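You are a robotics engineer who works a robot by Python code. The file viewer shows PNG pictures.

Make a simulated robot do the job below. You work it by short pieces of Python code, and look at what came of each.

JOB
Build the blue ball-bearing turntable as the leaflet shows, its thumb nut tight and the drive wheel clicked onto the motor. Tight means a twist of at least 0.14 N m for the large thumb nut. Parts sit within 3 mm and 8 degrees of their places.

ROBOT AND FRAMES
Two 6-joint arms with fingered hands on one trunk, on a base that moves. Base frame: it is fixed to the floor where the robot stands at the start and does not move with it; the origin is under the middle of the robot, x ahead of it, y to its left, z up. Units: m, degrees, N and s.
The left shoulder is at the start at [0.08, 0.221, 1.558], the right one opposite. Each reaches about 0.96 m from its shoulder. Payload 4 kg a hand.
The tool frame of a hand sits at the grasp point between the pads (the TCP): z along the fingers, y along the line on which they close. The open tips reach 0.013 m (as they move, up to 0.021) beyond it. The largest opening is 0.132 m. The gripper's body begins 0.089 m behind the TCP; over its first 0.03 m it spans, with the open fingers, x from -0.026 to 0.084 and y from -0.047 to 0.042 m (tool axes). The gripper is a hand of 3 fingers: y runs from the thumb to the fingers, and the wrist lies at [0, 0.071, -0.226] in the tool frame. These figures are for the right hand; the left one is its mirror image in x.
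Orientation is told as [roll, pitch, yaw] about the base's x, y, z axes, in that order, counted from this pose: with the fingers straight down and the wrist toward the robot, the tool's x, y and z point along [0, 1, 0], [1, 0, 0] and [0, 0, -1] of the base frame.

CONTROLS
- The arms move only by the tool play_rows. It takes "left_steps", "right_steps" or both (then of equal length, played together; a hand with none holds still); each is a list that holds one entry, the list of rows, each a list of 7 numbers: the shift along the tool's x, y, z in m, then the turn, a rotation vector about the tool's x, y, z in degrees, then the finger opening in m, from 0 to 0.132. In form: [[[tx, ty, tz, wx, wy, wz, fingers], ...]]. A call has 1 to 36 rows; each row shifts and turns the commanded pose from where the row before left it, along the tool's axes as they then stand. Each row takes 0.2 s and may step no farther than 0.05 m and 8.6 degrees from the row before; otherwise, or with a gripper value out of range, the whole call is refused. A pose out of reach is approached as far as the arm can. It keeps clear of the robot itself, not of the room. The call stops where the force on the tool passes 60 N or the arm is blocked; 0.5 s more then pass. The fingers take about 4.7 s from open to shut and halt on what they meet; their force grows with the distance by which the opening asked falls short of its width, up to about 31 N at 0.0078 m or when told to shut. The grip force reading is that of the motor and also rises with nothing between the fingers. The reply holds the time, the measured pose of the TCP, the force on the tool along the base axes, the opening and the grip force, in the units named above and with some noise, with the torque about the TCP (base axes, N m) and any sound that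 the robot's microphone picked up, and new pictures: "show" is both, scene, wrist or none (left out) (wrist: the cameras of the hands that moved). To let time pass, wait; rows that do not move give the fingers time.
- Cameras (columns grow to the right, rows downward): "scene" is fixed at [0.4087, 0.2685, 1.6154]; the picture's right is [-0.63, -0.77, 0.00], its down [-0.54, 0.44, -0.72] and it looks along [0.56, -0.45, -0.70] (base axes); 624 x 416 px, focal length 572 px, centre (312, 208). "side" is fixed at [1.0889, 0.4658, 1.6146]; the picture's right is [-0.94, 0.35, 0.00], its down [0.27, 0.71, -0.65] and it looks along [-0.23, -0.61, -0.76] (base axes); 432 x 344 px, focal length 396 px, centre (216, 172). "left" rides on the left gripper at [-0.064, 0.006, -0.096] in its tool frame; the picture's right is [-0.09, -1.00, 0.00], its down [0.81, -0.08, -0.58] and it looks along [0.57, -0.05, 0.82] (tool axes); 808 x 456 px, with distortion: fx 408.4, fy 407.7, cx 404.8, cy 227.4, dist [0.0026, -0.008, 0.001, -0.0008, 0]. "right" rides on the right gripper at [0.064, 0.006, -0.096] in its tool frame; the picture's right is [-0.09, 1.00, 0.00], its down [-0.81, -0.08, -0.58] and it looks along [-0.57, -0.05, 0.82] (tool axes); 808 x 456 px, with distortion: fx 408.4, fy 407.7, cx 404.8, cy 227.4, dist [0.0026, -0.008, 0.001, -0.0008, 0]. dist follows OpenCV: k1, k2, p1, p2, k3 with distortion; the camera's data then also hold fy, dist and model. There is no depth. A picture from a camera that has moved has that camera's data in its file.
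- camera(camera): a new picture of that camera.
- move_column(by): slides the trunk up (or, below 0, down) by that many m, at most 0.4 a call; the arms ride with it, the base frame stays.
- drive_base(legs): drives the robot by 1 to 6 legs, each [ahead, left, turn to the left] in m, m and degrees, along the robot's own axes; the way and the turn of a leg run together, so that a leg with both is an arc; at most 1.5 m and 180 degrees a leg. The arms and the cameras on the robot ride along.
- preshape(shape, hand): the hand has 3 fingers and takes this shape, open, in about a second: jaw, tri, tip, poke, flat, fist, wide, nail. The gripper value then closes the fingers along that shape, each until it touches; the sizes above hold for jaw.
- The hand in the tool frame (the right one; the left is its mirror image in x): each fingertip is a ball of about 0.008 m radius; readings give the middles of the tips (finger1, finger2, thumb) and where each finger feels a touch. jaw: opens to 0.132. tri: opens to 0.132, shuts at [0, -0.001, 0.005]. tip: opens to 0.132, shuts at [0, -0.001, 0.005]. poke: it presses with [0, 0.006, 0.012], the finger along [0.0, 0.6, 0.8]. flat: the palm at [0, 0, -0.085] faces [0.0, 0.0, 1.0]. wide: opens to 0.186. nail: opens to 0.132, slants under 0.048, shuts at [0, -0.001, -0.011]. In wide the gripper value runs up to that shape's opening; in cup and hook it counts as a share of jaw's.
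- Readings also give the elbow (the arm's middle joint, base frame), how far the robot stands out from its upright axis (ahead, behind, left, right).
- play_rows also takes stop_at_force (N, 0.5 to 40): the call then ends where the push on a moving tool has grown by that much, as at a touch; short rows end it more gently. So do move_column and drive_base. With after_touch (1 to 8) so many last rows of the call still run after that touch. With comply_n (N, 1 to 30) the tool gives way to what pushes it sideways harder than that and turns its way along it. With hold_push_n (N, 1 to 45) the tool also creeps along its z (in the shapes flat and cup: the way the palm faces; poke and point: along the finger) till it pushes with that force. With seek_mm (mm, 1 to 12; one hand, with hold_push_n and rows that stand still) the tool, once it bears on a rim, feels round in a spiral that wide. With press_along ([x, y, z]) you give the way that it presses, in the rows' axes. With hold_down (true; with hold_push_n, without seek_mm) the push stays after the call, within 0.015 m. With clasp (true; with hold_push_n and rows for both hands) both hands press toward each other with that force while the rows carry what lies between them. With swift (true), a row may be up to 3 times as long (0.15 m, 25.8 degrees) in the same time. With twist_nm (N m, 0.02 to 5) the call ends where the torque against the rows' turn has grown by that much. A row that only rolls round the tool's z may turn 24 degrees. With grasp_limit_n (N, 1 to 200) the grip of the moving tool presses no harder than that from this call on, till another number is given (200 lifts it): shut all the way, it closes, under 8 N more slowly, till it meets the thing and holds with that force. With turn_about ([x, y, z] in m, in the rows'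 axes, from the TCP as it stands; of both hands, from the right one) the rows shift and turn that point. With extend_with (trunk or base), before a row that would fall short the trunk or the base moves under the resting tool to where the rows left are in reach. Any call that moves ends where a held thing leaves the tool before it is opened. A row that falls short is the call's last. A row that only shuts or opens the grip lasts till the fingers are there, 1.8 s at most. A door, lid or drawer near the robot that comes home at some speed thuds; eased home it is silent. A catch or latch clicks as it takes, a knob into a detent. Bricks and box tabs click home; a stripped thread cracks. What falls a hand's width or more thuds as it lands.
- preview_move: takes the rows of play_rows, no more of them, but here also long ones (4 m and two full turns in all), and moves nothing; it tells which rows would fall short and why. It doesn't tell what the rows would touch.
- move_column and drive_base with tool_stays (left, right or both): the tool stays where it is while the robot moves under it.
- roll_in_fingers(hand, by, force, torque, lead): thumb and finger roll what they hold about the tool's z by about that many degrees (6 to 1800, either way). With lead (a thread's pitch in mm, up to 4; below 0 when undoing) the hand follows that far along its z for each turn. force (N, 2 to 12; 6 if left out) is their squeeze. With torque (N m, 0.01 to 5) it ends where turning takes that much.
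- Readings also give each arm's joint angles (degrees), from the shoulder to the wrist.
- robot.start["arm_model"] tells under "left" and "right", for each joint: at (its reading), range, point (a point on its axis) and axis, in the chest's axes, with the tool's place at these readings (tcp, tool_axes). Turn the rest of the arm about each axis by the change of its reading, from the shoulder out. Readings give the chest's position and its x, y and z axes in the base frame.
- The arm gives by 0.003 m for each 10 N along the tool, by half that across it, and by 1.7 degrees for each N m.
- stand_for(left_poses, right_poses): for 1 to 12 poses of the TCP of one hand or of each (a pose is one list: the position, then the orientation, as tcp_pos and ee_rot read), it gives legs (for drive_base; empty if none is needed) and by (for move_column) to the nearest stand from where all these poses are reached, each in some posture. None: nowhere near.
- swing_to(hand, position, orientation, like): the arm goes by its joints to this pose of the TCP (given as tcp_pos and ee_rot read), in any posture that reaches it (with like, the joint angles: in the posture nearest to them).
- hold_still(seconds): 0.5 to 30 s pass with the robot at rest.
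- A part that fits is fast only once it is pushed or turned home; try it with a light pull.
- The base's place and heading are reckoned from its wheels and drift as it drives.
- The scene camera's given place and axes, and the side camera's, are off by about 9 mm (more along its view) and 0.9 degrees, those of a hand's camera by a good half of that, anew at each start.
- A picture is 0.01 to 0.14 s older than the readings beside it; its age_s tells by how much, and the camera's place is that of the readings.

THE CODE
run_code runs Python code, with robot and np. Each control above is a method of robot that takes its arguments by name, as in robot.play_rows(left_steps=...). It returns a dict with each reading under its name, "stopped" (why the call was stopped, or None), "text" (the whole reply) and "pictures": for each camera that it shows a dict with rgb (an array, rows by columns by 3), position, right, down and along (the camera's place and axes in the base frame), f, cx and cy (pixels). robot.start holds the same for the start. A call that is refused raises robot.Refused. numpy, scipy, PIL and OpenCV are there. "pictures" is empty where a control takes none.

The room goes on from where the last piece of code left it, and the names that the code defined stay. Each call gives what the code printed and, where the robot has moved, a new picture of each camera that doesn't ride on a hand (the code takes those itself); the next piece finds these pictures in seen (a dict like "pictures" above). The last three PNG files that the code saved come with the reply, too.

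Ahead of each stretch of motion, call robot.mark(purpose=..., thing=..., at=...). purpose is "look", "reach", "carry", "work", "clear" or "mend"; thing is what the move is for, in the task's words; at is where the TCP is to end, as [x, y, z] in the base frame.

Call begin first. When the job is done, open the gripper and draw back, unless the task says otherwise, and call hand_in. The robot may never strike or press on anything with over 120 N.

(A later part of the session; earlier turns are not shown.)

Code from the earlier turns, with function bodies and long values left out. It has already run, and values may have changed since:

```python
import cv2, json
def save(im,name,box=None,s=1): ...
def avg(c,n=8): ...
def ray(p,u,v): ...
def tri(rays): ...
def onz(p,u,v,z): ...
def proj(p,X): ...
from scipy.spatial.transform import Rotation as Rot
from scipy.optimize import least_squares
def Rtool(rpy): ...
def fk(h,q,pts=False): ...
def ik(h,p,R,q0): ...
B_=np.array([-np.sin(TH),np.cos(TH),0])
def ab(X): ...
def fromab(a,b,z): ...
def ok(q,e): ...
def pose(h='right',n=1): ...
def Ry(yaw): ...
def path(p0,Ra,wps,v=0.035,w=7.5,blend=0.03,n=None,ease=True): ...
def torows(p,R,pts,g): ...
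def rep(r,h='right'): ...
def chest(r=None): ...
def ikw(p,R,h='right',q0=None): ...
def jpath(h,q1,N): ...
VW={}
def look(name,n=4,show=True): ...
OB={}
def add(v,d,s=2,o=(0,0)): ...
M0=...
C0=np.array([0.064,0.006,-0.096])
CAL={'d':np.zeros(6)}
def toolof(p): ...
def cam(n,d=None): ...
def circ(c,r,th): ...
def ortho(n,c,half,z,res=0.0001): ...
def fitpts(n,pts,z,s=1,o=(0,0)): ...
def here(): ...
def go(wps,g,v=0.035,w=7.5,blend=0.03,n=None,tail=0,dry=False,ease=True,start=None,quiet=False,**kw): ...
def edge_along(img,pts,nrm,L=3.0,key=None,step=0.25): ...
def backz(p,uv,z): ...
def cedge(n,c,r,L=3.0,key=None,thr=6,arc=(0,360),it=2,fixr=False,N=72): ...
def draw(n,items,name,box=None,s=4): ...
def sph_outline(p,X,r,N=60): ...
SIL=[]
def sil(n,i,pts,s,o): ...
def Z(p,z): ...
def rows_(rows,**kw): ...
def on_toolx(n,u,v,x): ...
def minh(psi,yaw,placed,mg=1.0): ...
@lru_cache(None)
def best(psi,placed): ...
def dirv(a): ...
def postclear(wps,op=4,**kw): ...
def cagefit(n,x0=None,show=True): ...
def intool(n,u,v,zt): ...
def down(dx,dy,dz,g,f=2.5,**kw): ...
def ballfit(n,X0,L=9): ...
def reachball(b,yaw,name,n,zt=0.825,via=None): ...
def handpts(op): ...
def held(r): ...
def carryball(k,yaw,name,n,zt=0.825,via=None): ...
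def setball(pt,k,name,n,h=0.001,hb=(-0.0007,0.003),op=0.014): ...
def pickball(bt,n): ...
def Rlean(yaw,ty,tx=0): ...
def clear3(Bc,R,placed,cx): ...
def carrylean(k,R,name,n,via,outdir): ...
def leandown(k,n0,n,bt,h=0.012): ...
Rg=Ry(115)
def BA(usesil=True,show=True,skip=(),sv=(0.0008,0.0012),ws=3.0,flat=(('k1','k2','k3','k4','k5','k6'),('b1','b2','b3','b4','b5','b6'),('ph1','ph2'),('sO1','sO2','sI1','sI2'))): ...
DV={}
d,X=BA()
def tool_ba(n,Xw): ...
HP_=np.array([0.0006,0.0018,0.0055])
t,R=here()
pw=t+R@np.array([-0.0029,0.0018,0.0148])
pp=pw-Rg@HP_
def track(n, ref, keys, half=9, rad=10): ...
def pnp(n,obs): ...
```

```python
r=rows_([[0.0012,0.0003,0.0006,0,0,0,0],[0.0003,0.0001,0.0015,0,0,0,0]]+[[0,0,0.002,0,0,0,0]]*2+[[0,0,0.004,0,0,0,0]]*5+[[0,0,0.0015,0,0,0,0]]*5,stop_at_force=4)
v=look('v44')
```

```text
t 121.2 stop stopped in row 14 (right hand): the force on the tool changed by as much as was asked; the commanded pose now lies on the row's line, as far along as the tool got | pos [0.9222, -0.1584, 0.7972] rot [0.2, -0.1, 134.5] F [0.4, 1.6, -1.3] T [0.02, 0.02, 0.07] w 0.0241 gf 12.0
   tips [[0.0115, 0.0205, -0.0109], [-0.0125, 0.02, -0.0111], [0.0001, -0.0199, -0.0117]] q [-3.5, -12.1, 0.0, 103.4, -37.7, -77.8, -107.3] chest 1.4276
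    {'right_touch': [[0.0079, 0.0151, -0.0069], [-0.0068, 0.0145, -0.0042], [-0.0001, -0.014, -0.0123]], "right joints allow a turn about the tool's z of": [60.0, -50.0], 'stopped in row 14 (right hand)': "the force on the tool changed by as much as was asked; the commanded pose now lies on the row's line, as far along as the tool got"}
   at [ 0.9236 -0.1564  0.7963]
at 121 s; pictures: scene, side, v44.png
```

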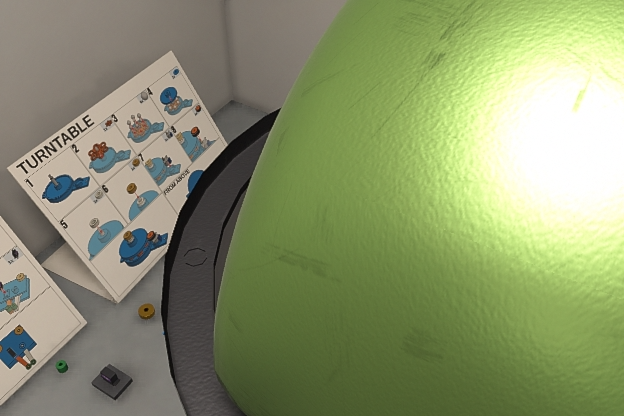

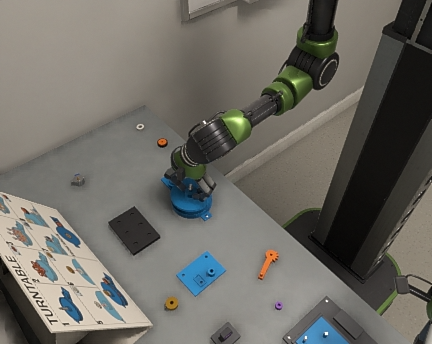

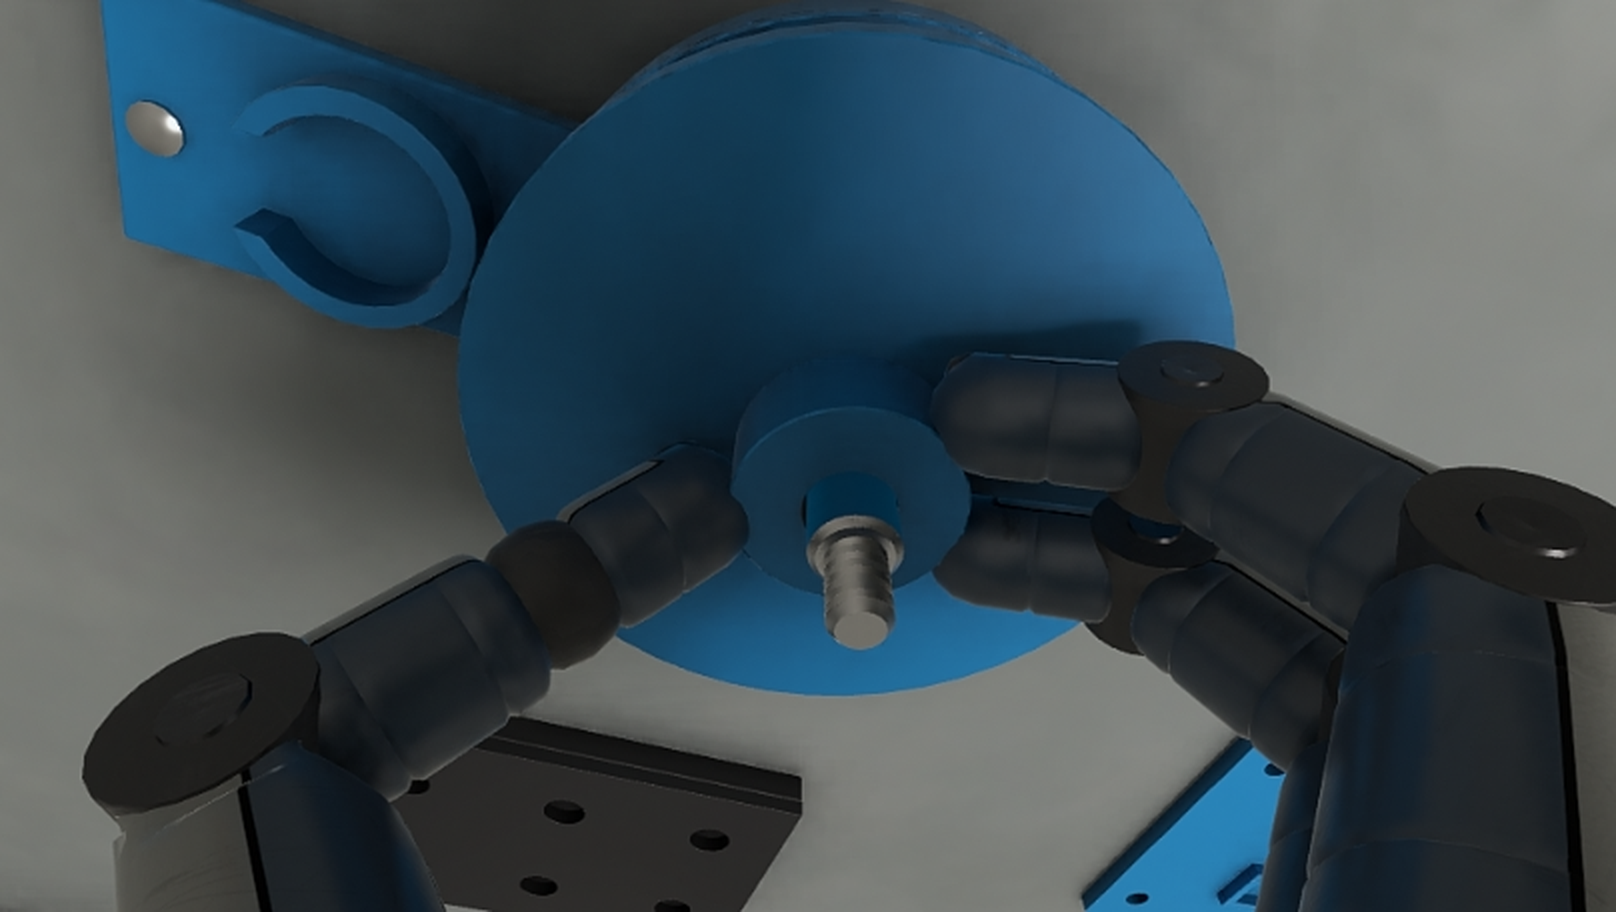

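```python
p,R=here();robot.mark(purpose='clear',thing='blue platter',at=list(Z(p,0.85)))
r=rows_([[0,0,0,0,0,0,0.036]]);v=look('v45',show=False)
ws_=np.array([0.986,-0.491,0.77]);Rg=Ry(112)
robot.mark(purpose='reach',thing='white spacer',at=list(Z(ws_,0.762)))
pw=ws_+0.004*B_
r=go([(Z(p,0.862),R),(Z(pw,0.835),Rg),(Z(pw,0.80),Rg)],[0.036]*5+[0.032],v=0.034,blend=0.022);v=look('v46')
```

```text
t 122.2 stop None | pos [0.9221, -0.1589, 0.7974] rot [0.1, -0.1, 134.5] F [-1.3, 0.0, 1.0] T [-0.01, 0.0, -0.01] w 0.0352 gf 0.0
   tips [[0.0112, 0.0261, -0.0106], [-0.0124, 0.0264, -0.0114], [0.0003, -0.0272, -0.0119]] q [-3.5, -12.2, 0.0, 103.4, -37.8, -77.8, -107.2] chest 1.4277
    {'left_mean force': [-0.14, 0.03, -0.53], 'right_mean force': [0.26, 0.62, 0.0], "right joints allow a turn about the tool's z of": [60.0, -50.0]}
   at [ 0.9236 -0.1569  0.7966]
t 126.7 stop None | pos [0.9848, -0.4886, 0.8006] rot [-0.2, 0.3, 132.2] F [0.7, 0.0, 0.1] T [0.0, -0.03, -0.01] w 0.0317 gf 0.0
   tips [[0.012, 0.0239, -0.0109], [-0.0125, 0.0237, -0.0109], [0.0006, -0.0248, -0.0126]] q [51.6, 2.1, 0.0, 89.5, -13.0, -53.0, -159.3] chest 1.4281
    {"right joints allow a turn about the tool's z of": [120.0, 0.0]}
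   rows 15 at [ 0.9841 -0.4858  0.8008] err mm [-0.5  1.4  0.8] deg [-0.06 -0.23  0.33]
at 127 s; pictures: scene, side, v46.png
```

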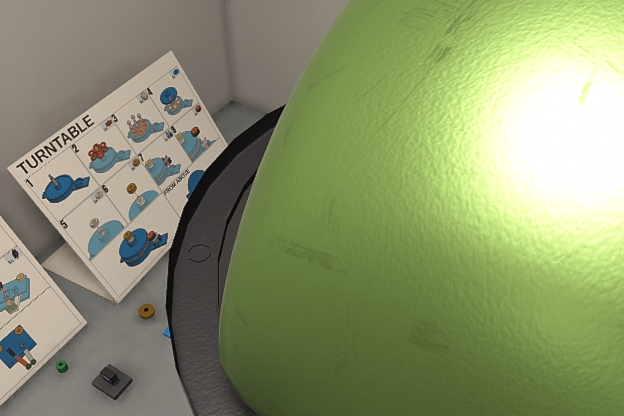

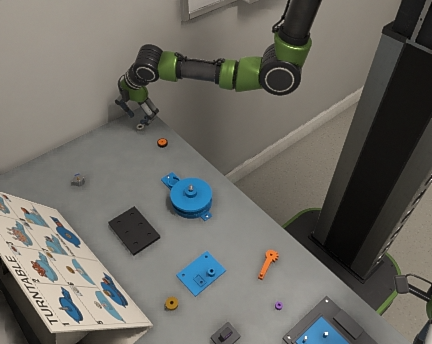

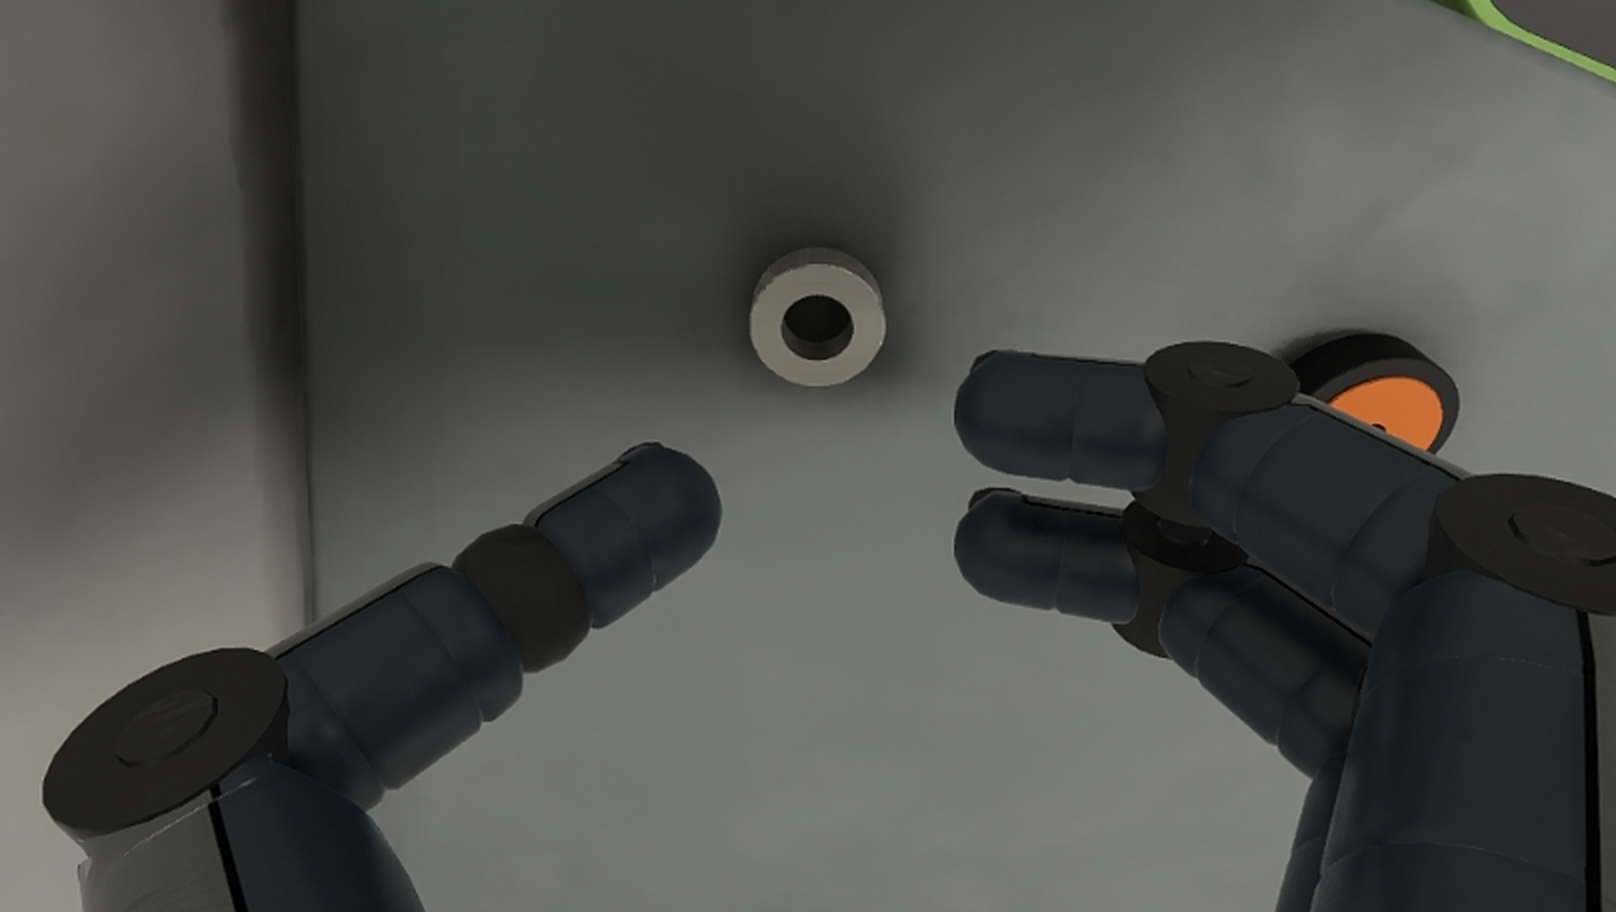

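```python
n='v46';p=cam(n);t,R=toolof(VW[n])
for zz in (0.768,0.770,0.772):
    c0=onz(p,409,163.5,zz)
    c,r_,e=cedge(n,c0,0.012,L=4,key=(-.33,-.33,-.33));c2,r2,e2=cedge(n,c0,0.0064,L=4,key=(.33,.33,.33));print(c,r_,len(e),c2,r2,R.T@(c-t))
print('bottom',fitpts(n,[(757,283),(780,259),(818,247),(855,259),(878,283)],0.762,2))
draw(n,[(Z(c2,0.762),0.012)],'a.png',(360,110,460,205),9)
```

```text
[ 0.9826 -0.49    0.768 ] 0.011971061444816024 71 [ 0.9827 -0.4899  0.768 ] 0.006418480832650604 [ 0.004  -0.002   0.0328]
[ 0.9818 -0.4906  0.77  ] 0.011788933717540353 71 [ 0.982  -0.4905  0.77  ] 0.006320830705596418 [ 0.005  -0.0019  0.0308]
[ 0.981  -0.4912  0.772 ] 0.011606797934241632 71 [ 0.9812 -0.4911  0.772 ] 0.006223180371237889 [ 0.006  -0.0018  0.0288]
bottom (array([ 0.9823, -0.4902,  0.0122]), np.float64(0.00013579374799571088))
at 127 s; pictures: a.png
```

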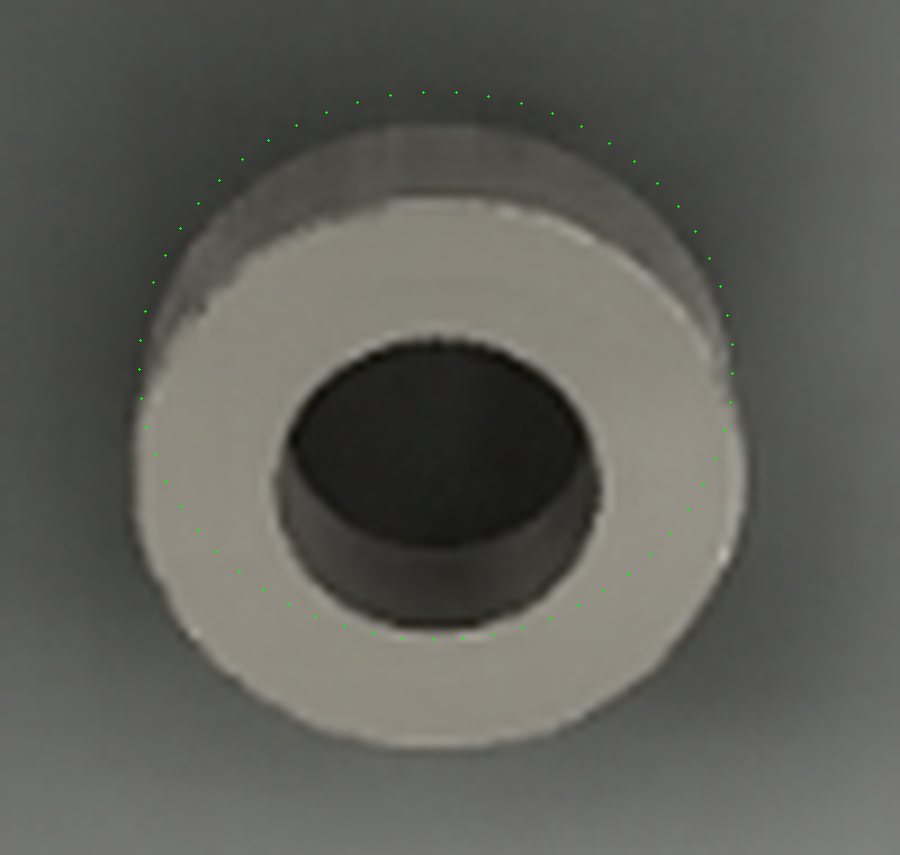

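```python
g=0.032
r=rows_([[0.0012,-0.0015,0.005,0,0,0,g]]*3+[[0,0,0.005,0,0,0,g]]*4+[[0,0,0.003,0,0,0,g]]+[[0,0,0.001,0,0,0,g]]*7,stop_at_force=2.0)
v=look('v47');t,R=toolof(v)
for zz in (0.768,0.770):
    c,r_,e=cedge('v47',[0.9824,-0.4902,zz],0.012,L=8,key=(-.33,-.33,-.33));print(c,r_,len(e),R.T@(c-t))
```

```text
t 130.1 stop stopped in row 14 (right hand): the force on the tool changed by as much as was asked; the commanded pose now lies on the row's line, as far along as the tool got | pos [0.9836, -0.4949, 0.7591] rot [-0.2, 0.4, 132.1] F [-0.2, 0.6, 0.4] T [-0.01, -0.03, 0.0] w 0.0319 gf 0.1
   tips [[0.012, 0.0239, -0.0109], [-0.0125, 0.0237, -0.0109], [0.0006, -0.0248, -0.0126]] q [52.3, 3.6, 0.0, 80.6, -13.9, -45.7, -158.0] chest 1.428
    {'right_touch': [None, None, [0.0025, -0.0242, -0.0012]], "right joints allow a turn about the tool's z of": [340.0, 0.0], 'stopped in row 14 (right hand)': "the force on the tool changed by as much as was asked; the commanded pose now lies on the row's line, as far along as the tool got"}
   at [ 0.9858 -0.4934  0.7582]
[ 0.9834 -0.4919  0.768 ] 0.011864623395135119 62 [ 0.0008  0.0026 -0.0099]
[ 0.9823 -0.493   0.77  ] 0.011597089347741046 63 [ 0.0023  0.0026 -0.0119]
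at 130 s; pictures: scene, side, v47.png
```

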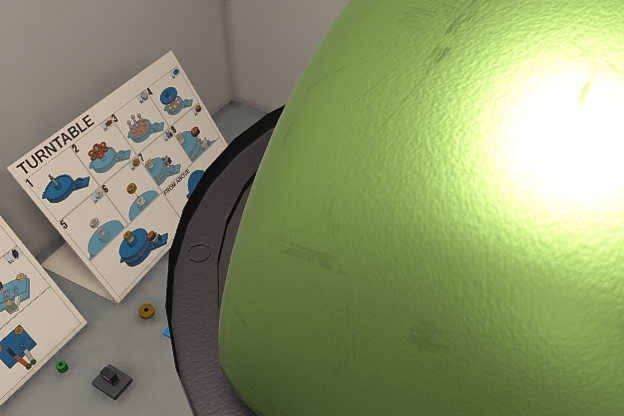

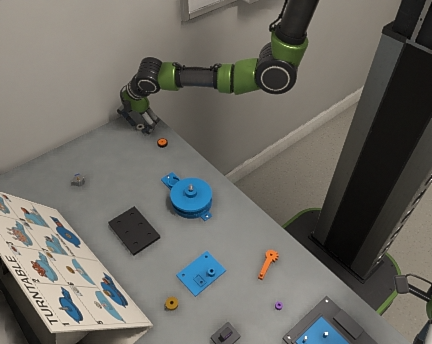

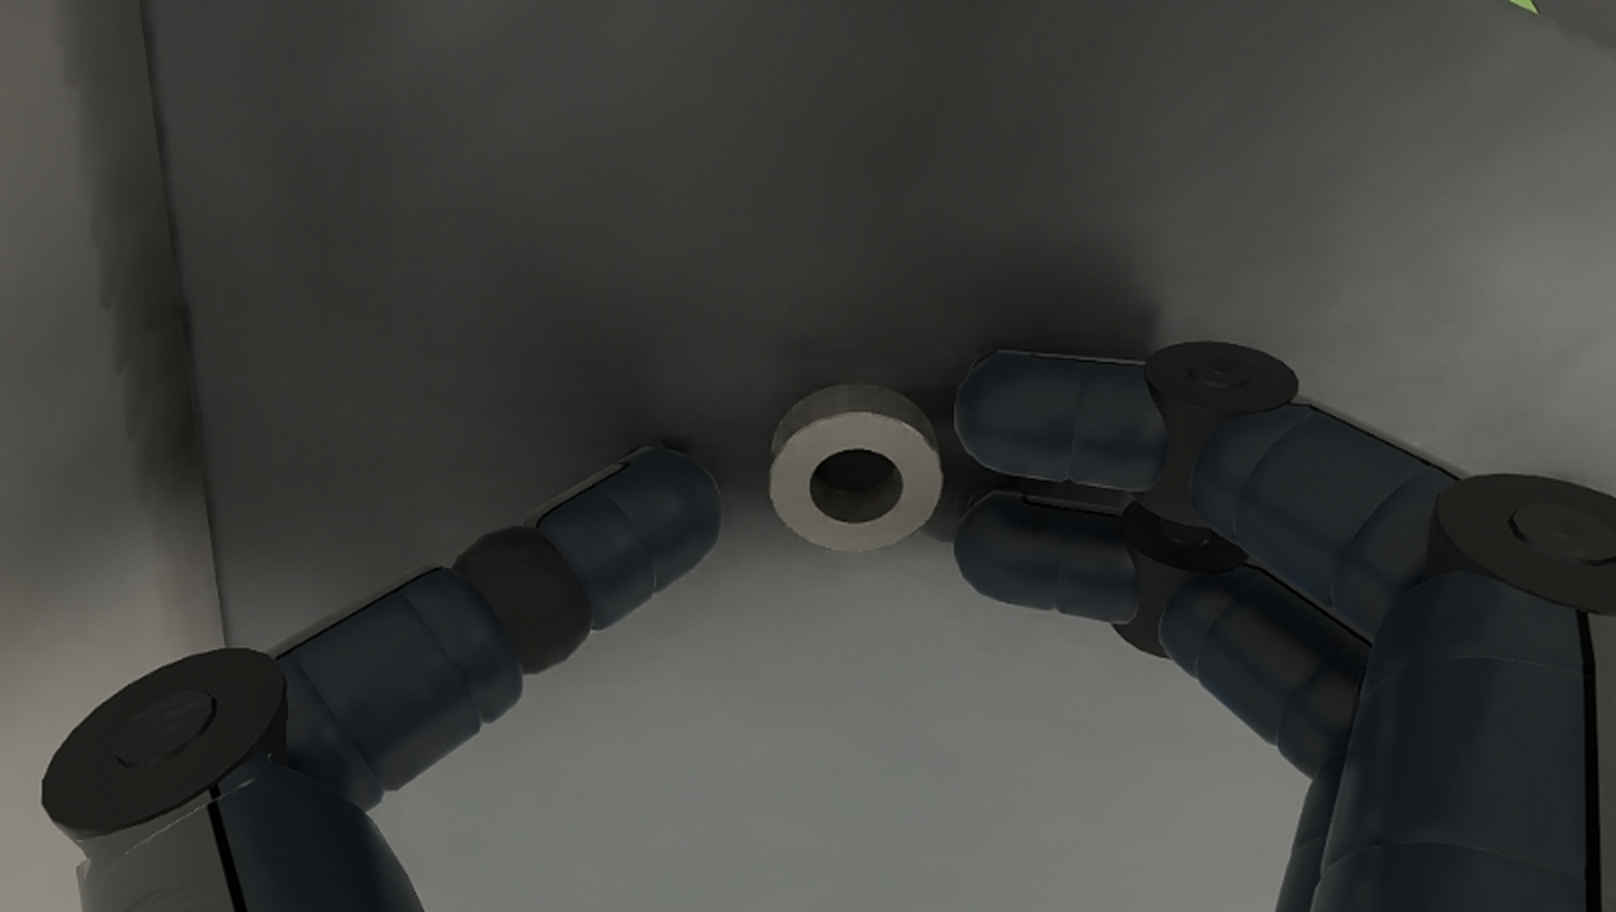

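```python
r=rows_([[0,0,0,0,0,0,0.0]],grasp_limit_n=6);v=look('v48')
```

```text
t 131.4 stop None | pos [0.9837, -0.495, 0.7592] rot [-0.2, 0.3, 132.1] F [0.2, -0.2, 0.3] T [0.0, 0.05, -0.01] w 0.016 gf 5.7
   tips [[0.0128, 0.0161, -0.0118], [-0.0118, 0.0153, -0.0114], [-0.0002, -0.0156, -0.013]] q [52.3, 3.7, 0.0, 80.6, -13.8, -45.8, -158.0] chest 1.4281
    {'left_mean force': [-0.13, 0.14, 0.07], 'right_mean force': [-0.09, 0.12, 0.69], 'right_touch': [[0.0067, 0.0112, -0.0062], [-0.0079, 0.0111, -0.0055], [-0.001, -0.0097, -0.0097]], "right joints allow a turn about the tool's z of": [340.0, 0.0]}
   at [ 0.9858 -0.4933  0.7583]
at 131 s; pictures: scene, side, v48.png
```

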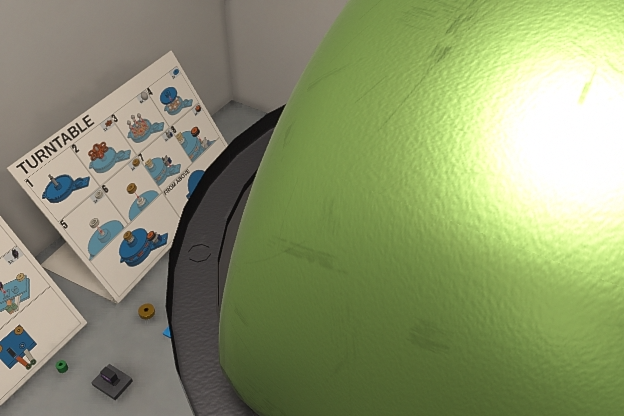

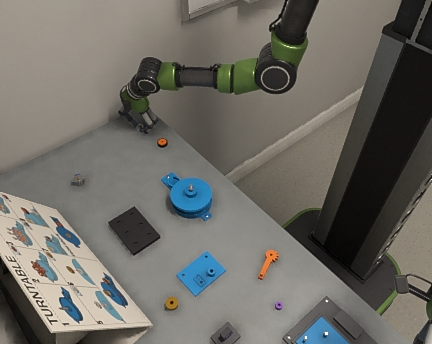

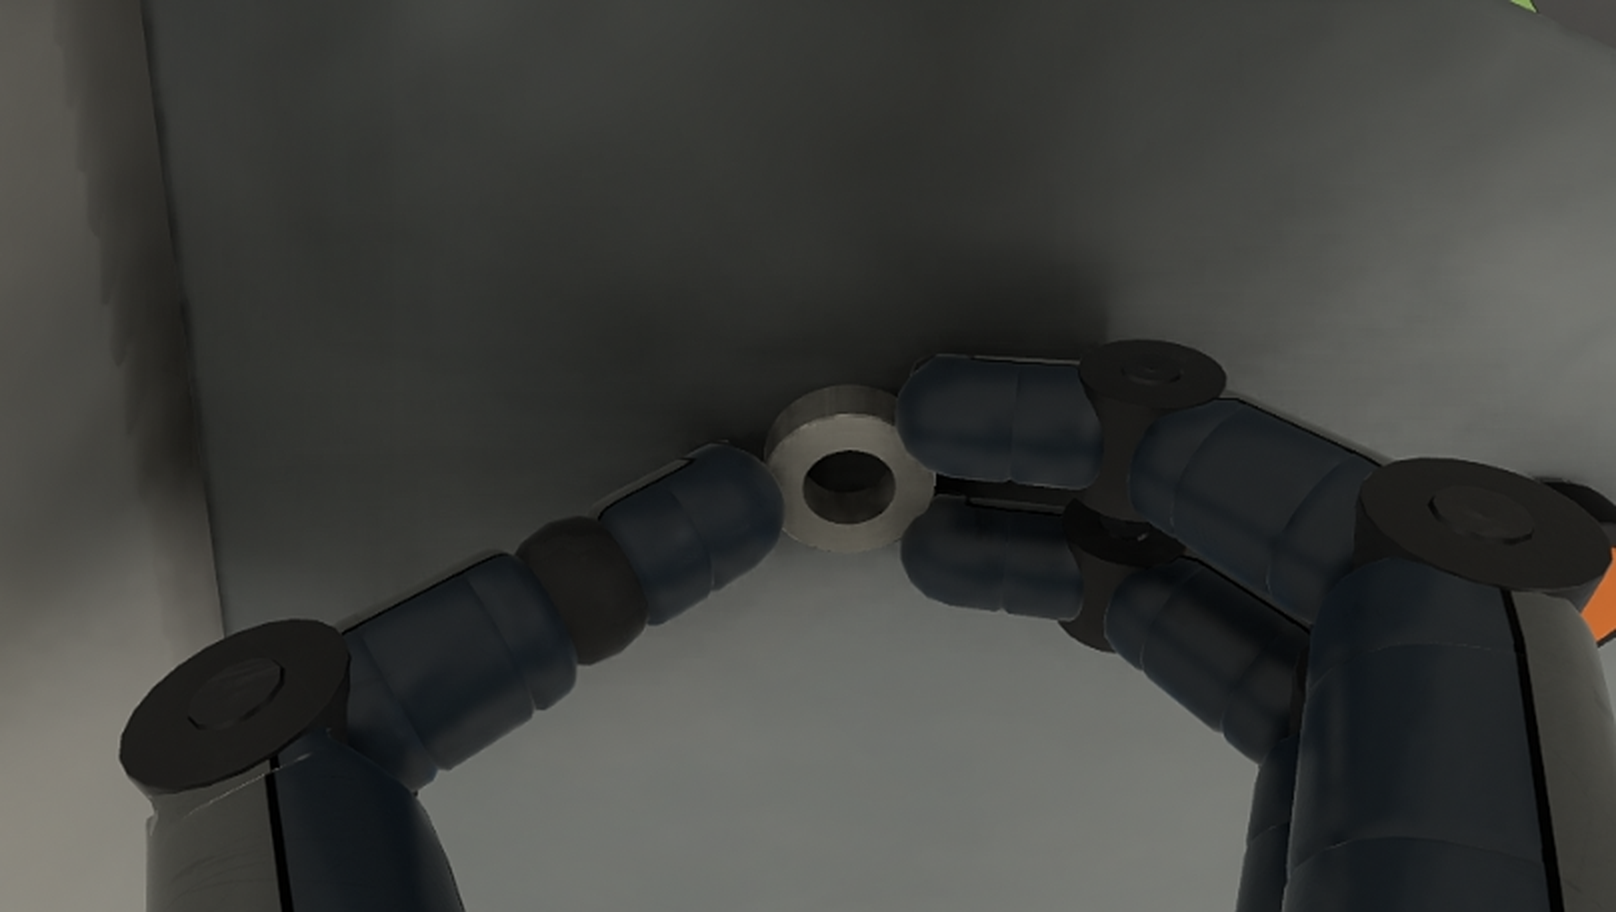

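```python
post=X['post'].copy();HW=np.array([0.0,0.0017,-0.0013]);p,R=here();Rg=Ry(115);pp=post-Rg@HW
robot.mark(purpose='carry',thing='white spacer',at=list(Z(pp,0.81)))
r=go([(Z(p,0.815),Ry(111)),(Z(0.4*p+0.6*pp,0.862),Ry(113)),(Z(pp,0.86),Rg),(Z(pp,0.842),Rg)],0.0,v=0.028,blend=0.035);v=look('v49')
pnp('v49',track('v49','v42',['screwA','sO1','sO2','ph2','tray2','pc2']));pt=tool_ba('v49',post);print(pt)
t,R=toolof(v)
for zt in (-0.0085,-0.0095):
    c,r_,e=cedge('v49',t+R@np.array([0,0.002,zt]),0.0064,L=6,key=(.8,0,-.3));print(r_,len(e),R.T@(c-t))
```

```text
t 135.4 stop None | pos [0.9234, -0.158, 0.8428] rot [0.3, 0.0, 134.3] F [0.1, 0.0, 0.2] T [-0.01, 0.0, -0.01] w 0.016 gf 5.3
   tips [[0.0128, 0.0161, -0.0118], [-0.0118, 0.0153, -0.0114], [-0.0002, -0.0162, -0.0122]] q [-3.8, -12.3, 0.0, 111.1, -37.3, -84.1, -111.4] chest 1.4285
    {'right_touch': [[0.0069, 0.0105, -0.0061], [-0.0076, 0.011, -0.0069], [-0.0003, -0.0103, -0.0097]], "right joints allow a turn about the tool's z of": [50.0, -50.0]}
   rows 17 at [ 0.9232 -0.1565  0.8432] err mm [-0.4  0.5  1.2] deg [-0.08  0.18 -0.41]
pnp ['screwA', 'sO1', 'sO2', 'ph2', 'tray2', 'pc2'] [-0.68 -0.32  0.55  0.06  0.02 -0.24] res [ 0.1  0.  -0.   0.1 -0.1 -0.1 -0.  -0.1  0.1  0.  -0.   0. ]
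[0.0007 0.0014 0.0099]
0.0064964564812530585 72 [-0.0005  0.0016 -0.0085]
0.0064247330100771875 72 [ 0.0002  0.0016 -0.0095]
at 135 s; pictures: scene, side, v49.png
```

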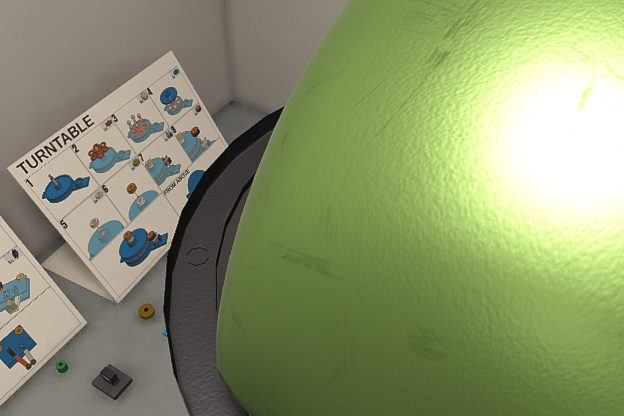

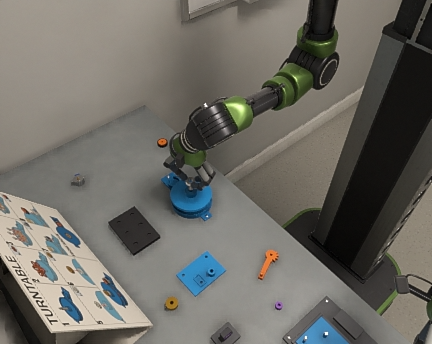

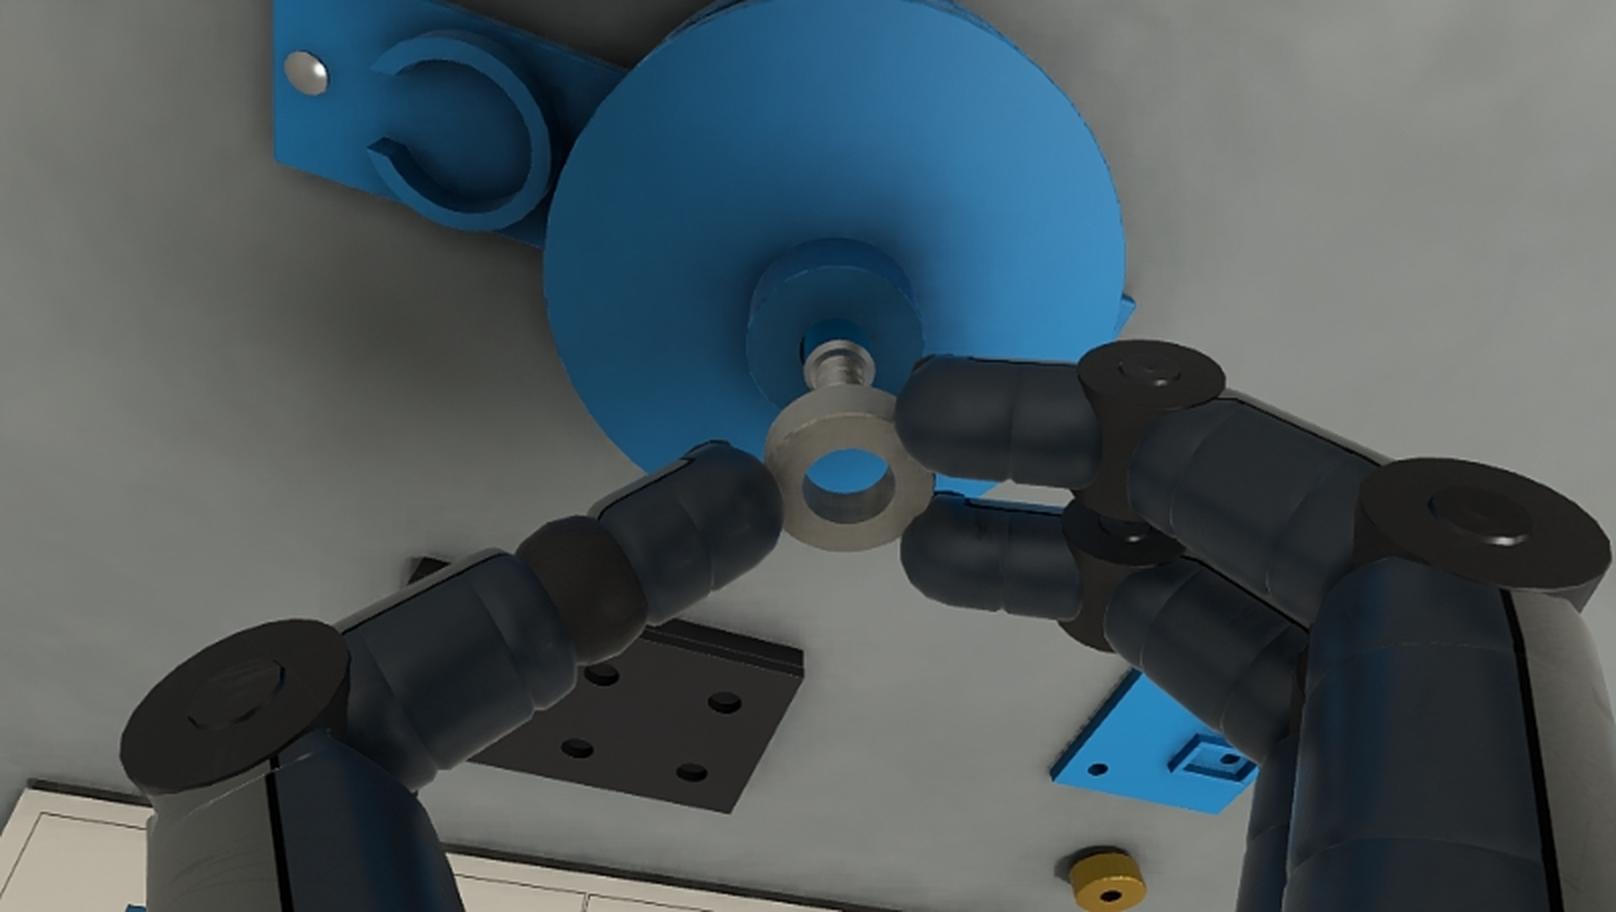

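```python
r=rows_([[0.0004,-0.0002,0.005,0,0,0,0]]+[[0,0,0.005,0,0,0,0]]*3+[[0,0,0.003,0,0,0,0]]*3+[[0,0,0.0015,0,0,0,0]]*5,stop_at_force=2.5)
v=look('v50');pnp('v50',track('v50','v42',['screwA','sO1','sO2','ph2','tray2','pc2']));print(tool_ba('v50',post))
```

```text
t 138.2 stop stopped in row 12 (right hand): the force on the tool changed by as much as was asked; the commanded pose now lies on the row's line, as far along as the tool got | pos [0.9224, -0.1583, 0.8103] rot [0.3, 0.0, 134.3] F [-1.0, 1.2, 0.1] T [-0.01, -0.02, -0.02] w 0.0159 gf 6.0
   tips [[0.0128, 0.0161, -0.0118], [-0.0118, 0.0153, -0.0114], [0.0, -0.0168, -0.0123]] q [-3.7, -12.4, 0.0, 105.9, -37.7, -79.8, -108.3] chest 1.4284
    {'right_touch': [[0.0066, 0.0093, -0.0048], [-0.0067, 0.0111, -0.0046], [0.0, -0.01, -0.0083]], "right joints allow a turn about the tool's z of": [50.0, -50.0], 'stopped in row 12 (right hand)': "the force on the tool changed by as much as was asked; the commanded pose now lies on the row's line, as far along as the tool got"}
   at [ 0.9229 -0.1566  0.8115]
pnp ['screwA', 'sO1', 'sO2', 'ph2', 'pc2'] [ 0.09 -0.8   0.65  0.17  0.2  -0.4 ] res [ 0.4  0.4 -0.5 -0.1  0.  -0.2  0.1  0.1 -0.  -0.2]
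[-0.0002  0.0016 -0.0218]
at 138 s; pictures: scene, side, v50.png
```

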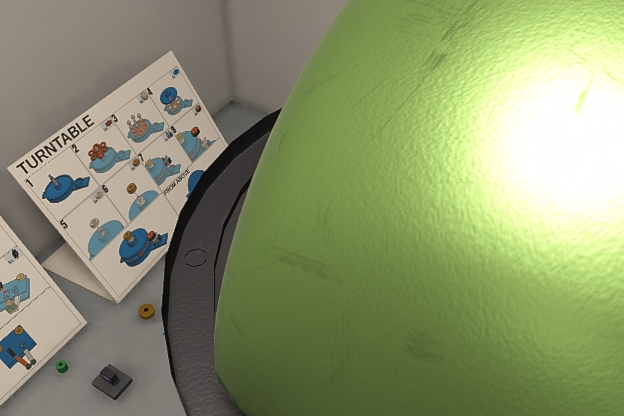

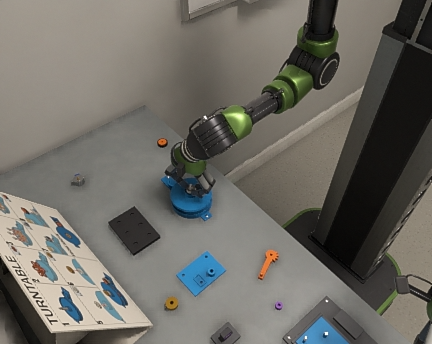

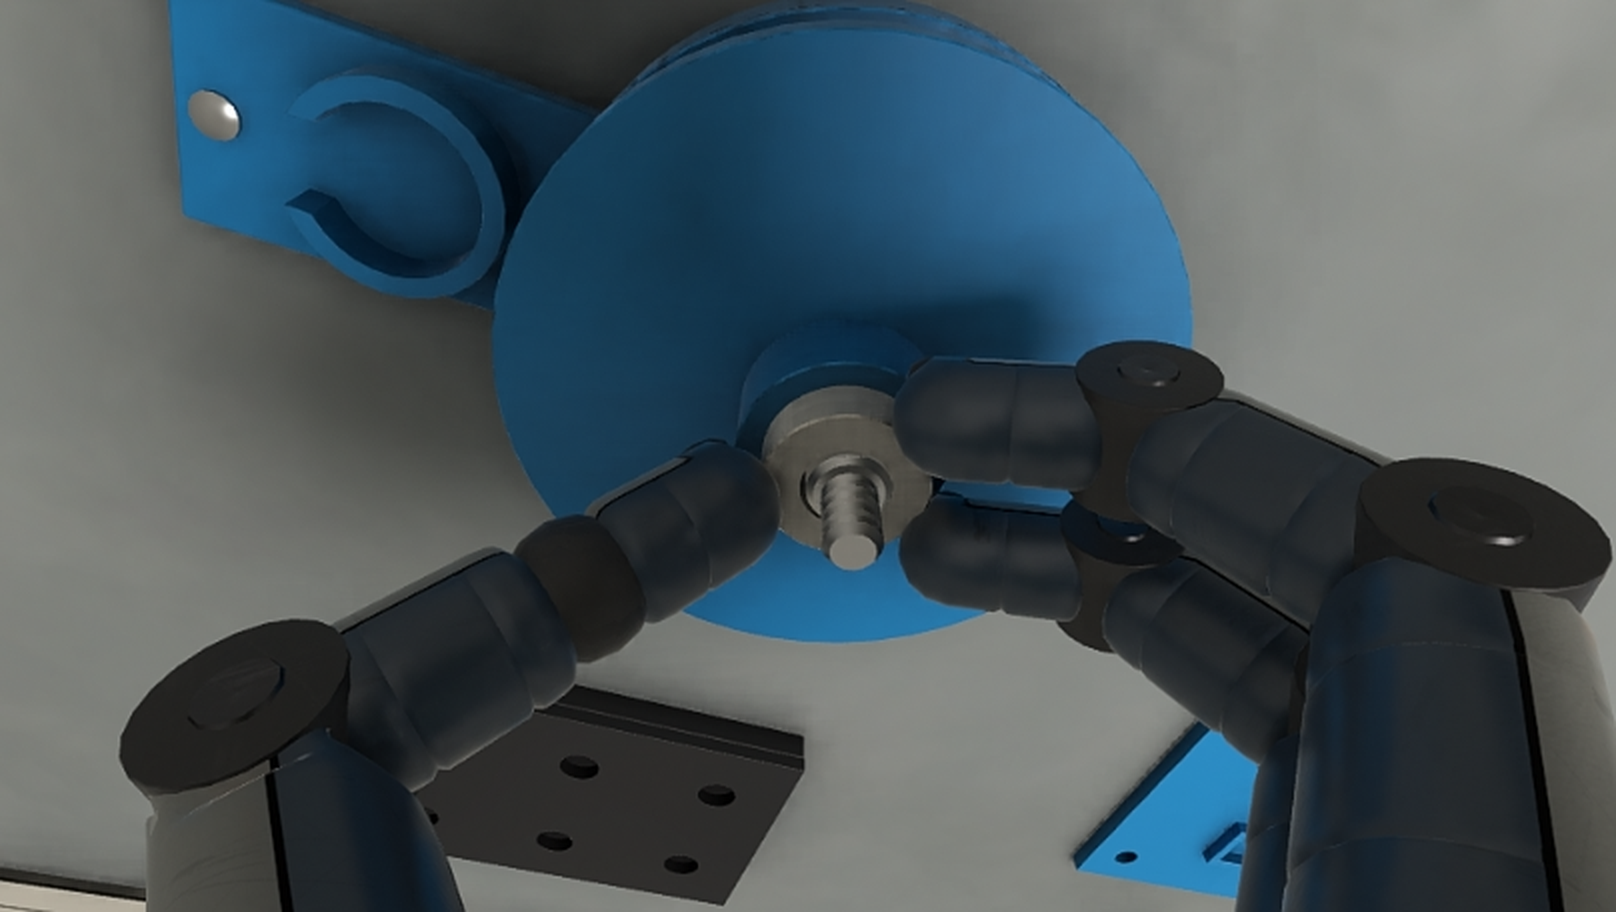

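```python
p,R=here();robot.mark(purpose='clear',thing='white spacer',at=list(Z(p,0.85)))
r=rows_([[0,0,0,0,0,0,0.028]]);v=look('v51',show=False)
Rg=Ry(130);HN=np.array([0,0.002,0]);pn=X['nut']-Rg@HN
robot.mark(purpose='reach',thing='large thumb nut',at=list(Z(pn,0.762)))
r=go([(Z(p,0.862),R),(Z(pn,0.825),Rg),(Z(pn,0.79),Rg)],[0.028]*2+[0.038],v=0.034,blend=0.022);v=look('v52')
n='v52';t,R=toolof(v)
for zz in (0.773,0.775):
    c,r_,e=cedge(n,Z(X['nut'],zz),0.004,L=7,key=(1,0,0));print(c,r_,len(e),R.T@(c-t))
    c,r_,e=cedge(n,c,0.015,L=4,key=(-1,0,1));print(c,r_,len(e),R.T@(c-t))
```

```text
t 139.3 stop None | pos [0.9235, -0.1599, 0.8099] rot [0.3, 0.0, 134.3] F [-0.5, 0.5, -0.6] T [-0.02, 0.0, 0.02] w 0.0276 gf 0.1
   tips [[0.0117, 0.0223, -0.0111], [-0.0116, 0.0215, -0.0099], [0.0001, -0.0229, -0.0121]] q [-3.6, -12.3, 0.0, 105.8, -37.7, -79.7, -108.4] chest 1.4285
    {'left_mean force': [0.05, -0.03, -0.2], 'right_mean force': [-0.13, 0.63, -0.07], "right joints allow a turn about the tool's z of": [50.0, -50.0]}
   at [ 0.9238 -0.1576  0.8102]
t 142.9 stop None | pos [1.0549, 0.1012, 0.7928] rot [-0.2, 0.1, 149.7] F [1.0, 0.0, 0.3] T [0.02, 0.01, 0.02] w 0.0373 gf 0.1
   tips [[0.012, 0.0261, -0.0109], [-0.0114, 0.0272, -0.0099], [-0.0001, -0.0278, -0.0121]] q [-22.8, 27.1, 0.0, 53.6, -40.4, -71.8, -96.9] chest 1.4278
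    {"right joints allow a turn about the tool's z of": [40.0, -60.0]}
   rows 13 at [1.0532 0.1022 0.7918] err mm [-2.2  2.1  1.8] deg [ 0.08 -0.08  0.  ]
[1.0537 0.1021 0.773 ] 0.004357713149616342 72 [-0.0002 -0.0005  0.0188]
[1.0536 0.1019 0.773 ] 0.013986551006321705 72 [ 0.0001 -0.0005  0.0188]
[1.0531 0.1011 0.775 ] 0.004283595686690364 72 [ 0.001  -0.0004  0.0168]
[1.053  0.1009 0.775 ] 0.013755400786225128 72 [ 0.0012 -0.0004  0.0168]
at 143 s; pictures: scene, side, v52.png
```

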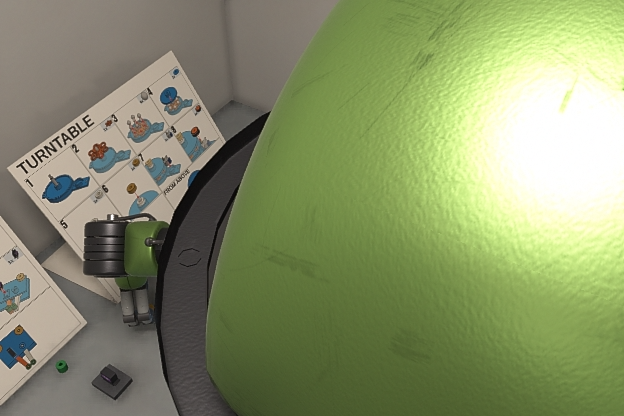

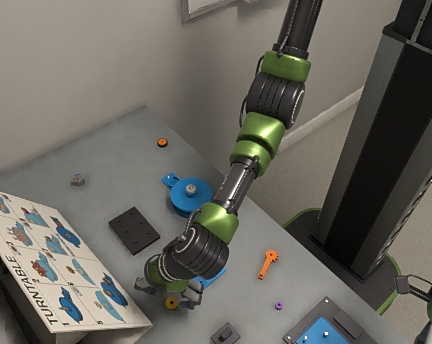

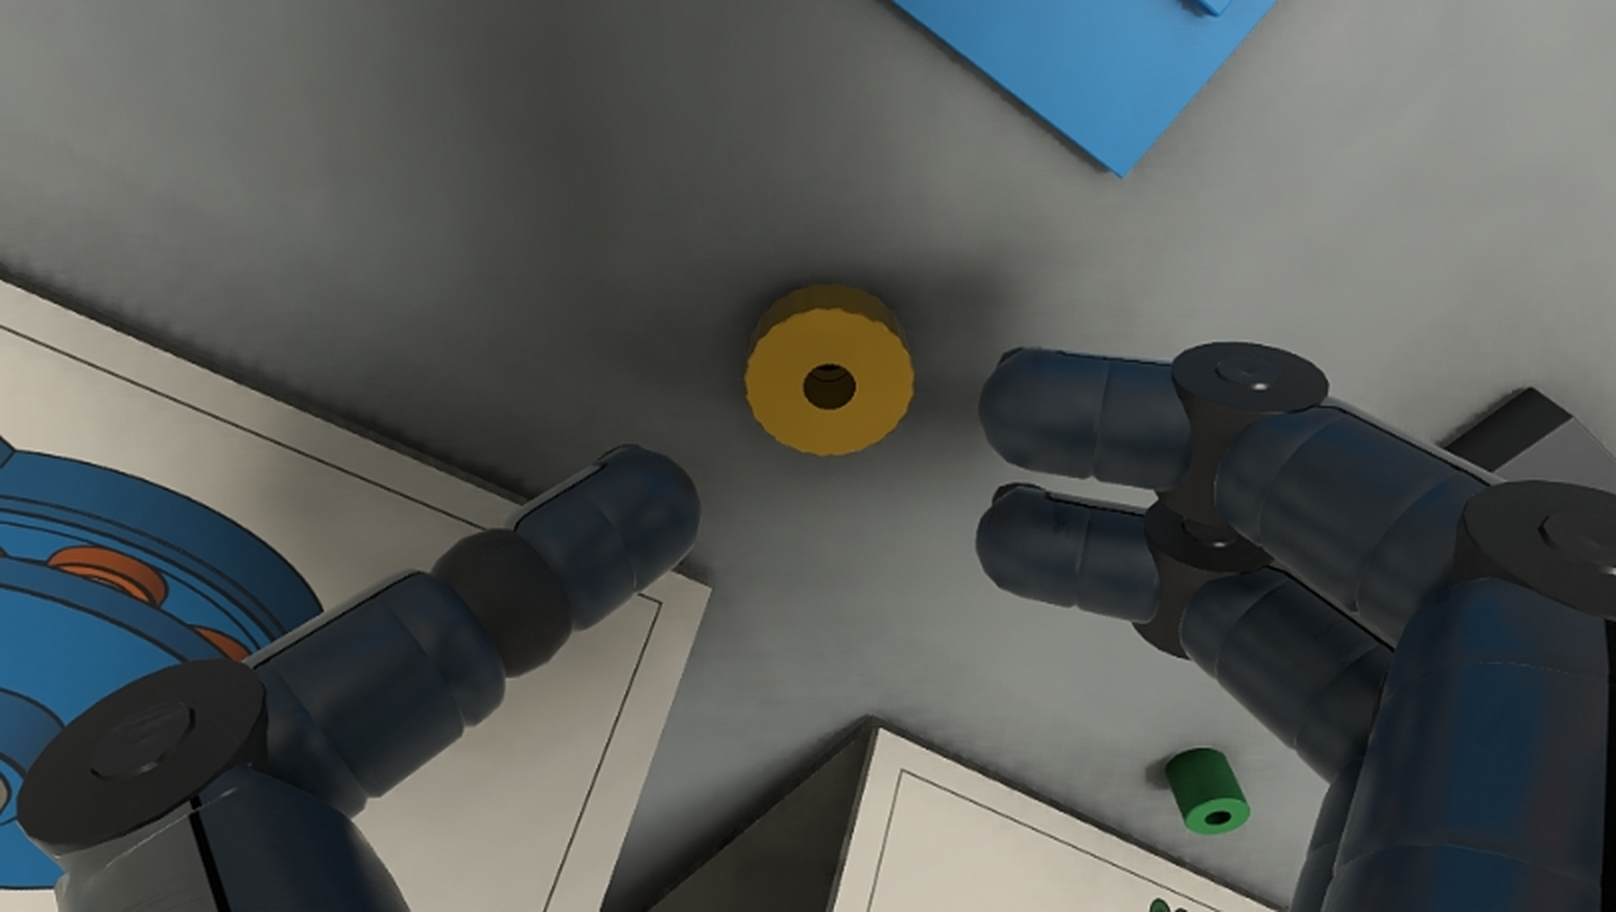

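```python
g=0.038
r=rows_([[0.0001,-0.0011,0.005,0,0,0,g]]*2+[[0,0,0.005,0,0,0,g]]*3+[[0,0,0.003,0,0,0,g]]+[[0,0,0.001,0,0,0,g]]*3,stop_at_force=2.0)
v=look('v53',show=False);t,R=toolof(v)
for zt in (-0.012,-0.014):
    c,r_,e=cedge('v53',t+R@np.array([0,0.002,zt]),0.014,L=8,key=(-1,0,1));print(c,r_,len(e),R.T@(c-t))
dd=R.T@(c-t);assert abs(dd[0])<0.004 and abs(dd[1]-0.002)<0.003
r=rows_([[0,0,0,0,0,0,0.0]],grasp_limit_n=10);v=look('v54')
```

```text
t 145.1 stop None | pos [1.0568, 0.0986, 0.7595] rot [-0.2, 0.1, 149.7] F [0.2, 0.2, 0.3] T [0.03, -0.02, 0.0] w 0.0373 gf 0.0
   tips [[0.012, 0.0261, -0.0109], [-0.0114, 0.0272, -0.0099], [-0.0001, -0.0278, -0.0121]] q [-22.4, 29.9, 0.0, 43.2, -42.3, -65.9, -91.7] chest 1.4278
    {"right joints allow a turn about the tool's z of": [20.0, -60.0]}
   at [1.0574 0.0998 0.7593]
[1.0569 0.1035 0.7713] 0.014256788506865887 69 [-0.0029  0.0023 -0.012 ]
[1.056  0.102  0.7733] 0.013930579883010615 69 [-0.0013  0.0023 -0.014 ]
t 146.3 stop None | pos [1.0567, 0.0984, 0.7593] rot [-0.1, 0.1, 149.7] F [-0.8, -0.6, 0.0] T [-0.03, -0.01, -0.02] w 0.0207 gf 6.8
   tips [[0.0126, 0.0186, -0.011], [-0.0123, 0.019, -0.0112], [-0.0001, -0.0186, -0.0132]] q [-22.4, 29.8, 0.0, 43.2, -42.4, -65.9, -91.7] chest 1.4277
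    {'left_mean force': [0.02, -0.09, 0.24], 'right_mean force': [0.07, 0.07, 0.02], 'right_touch': [[0.0079, 0.0128, -0.0116], [-0.0081, 0.0134, -0.0108], [-0.001, -0.0126, -0.0116]], "right joints allow a turn about the tool's z of": [20.0, -60.0]}
   at [1.0574 0.0995 0.759 ]
at 146 s; pictures: scene, side, v54.png
```

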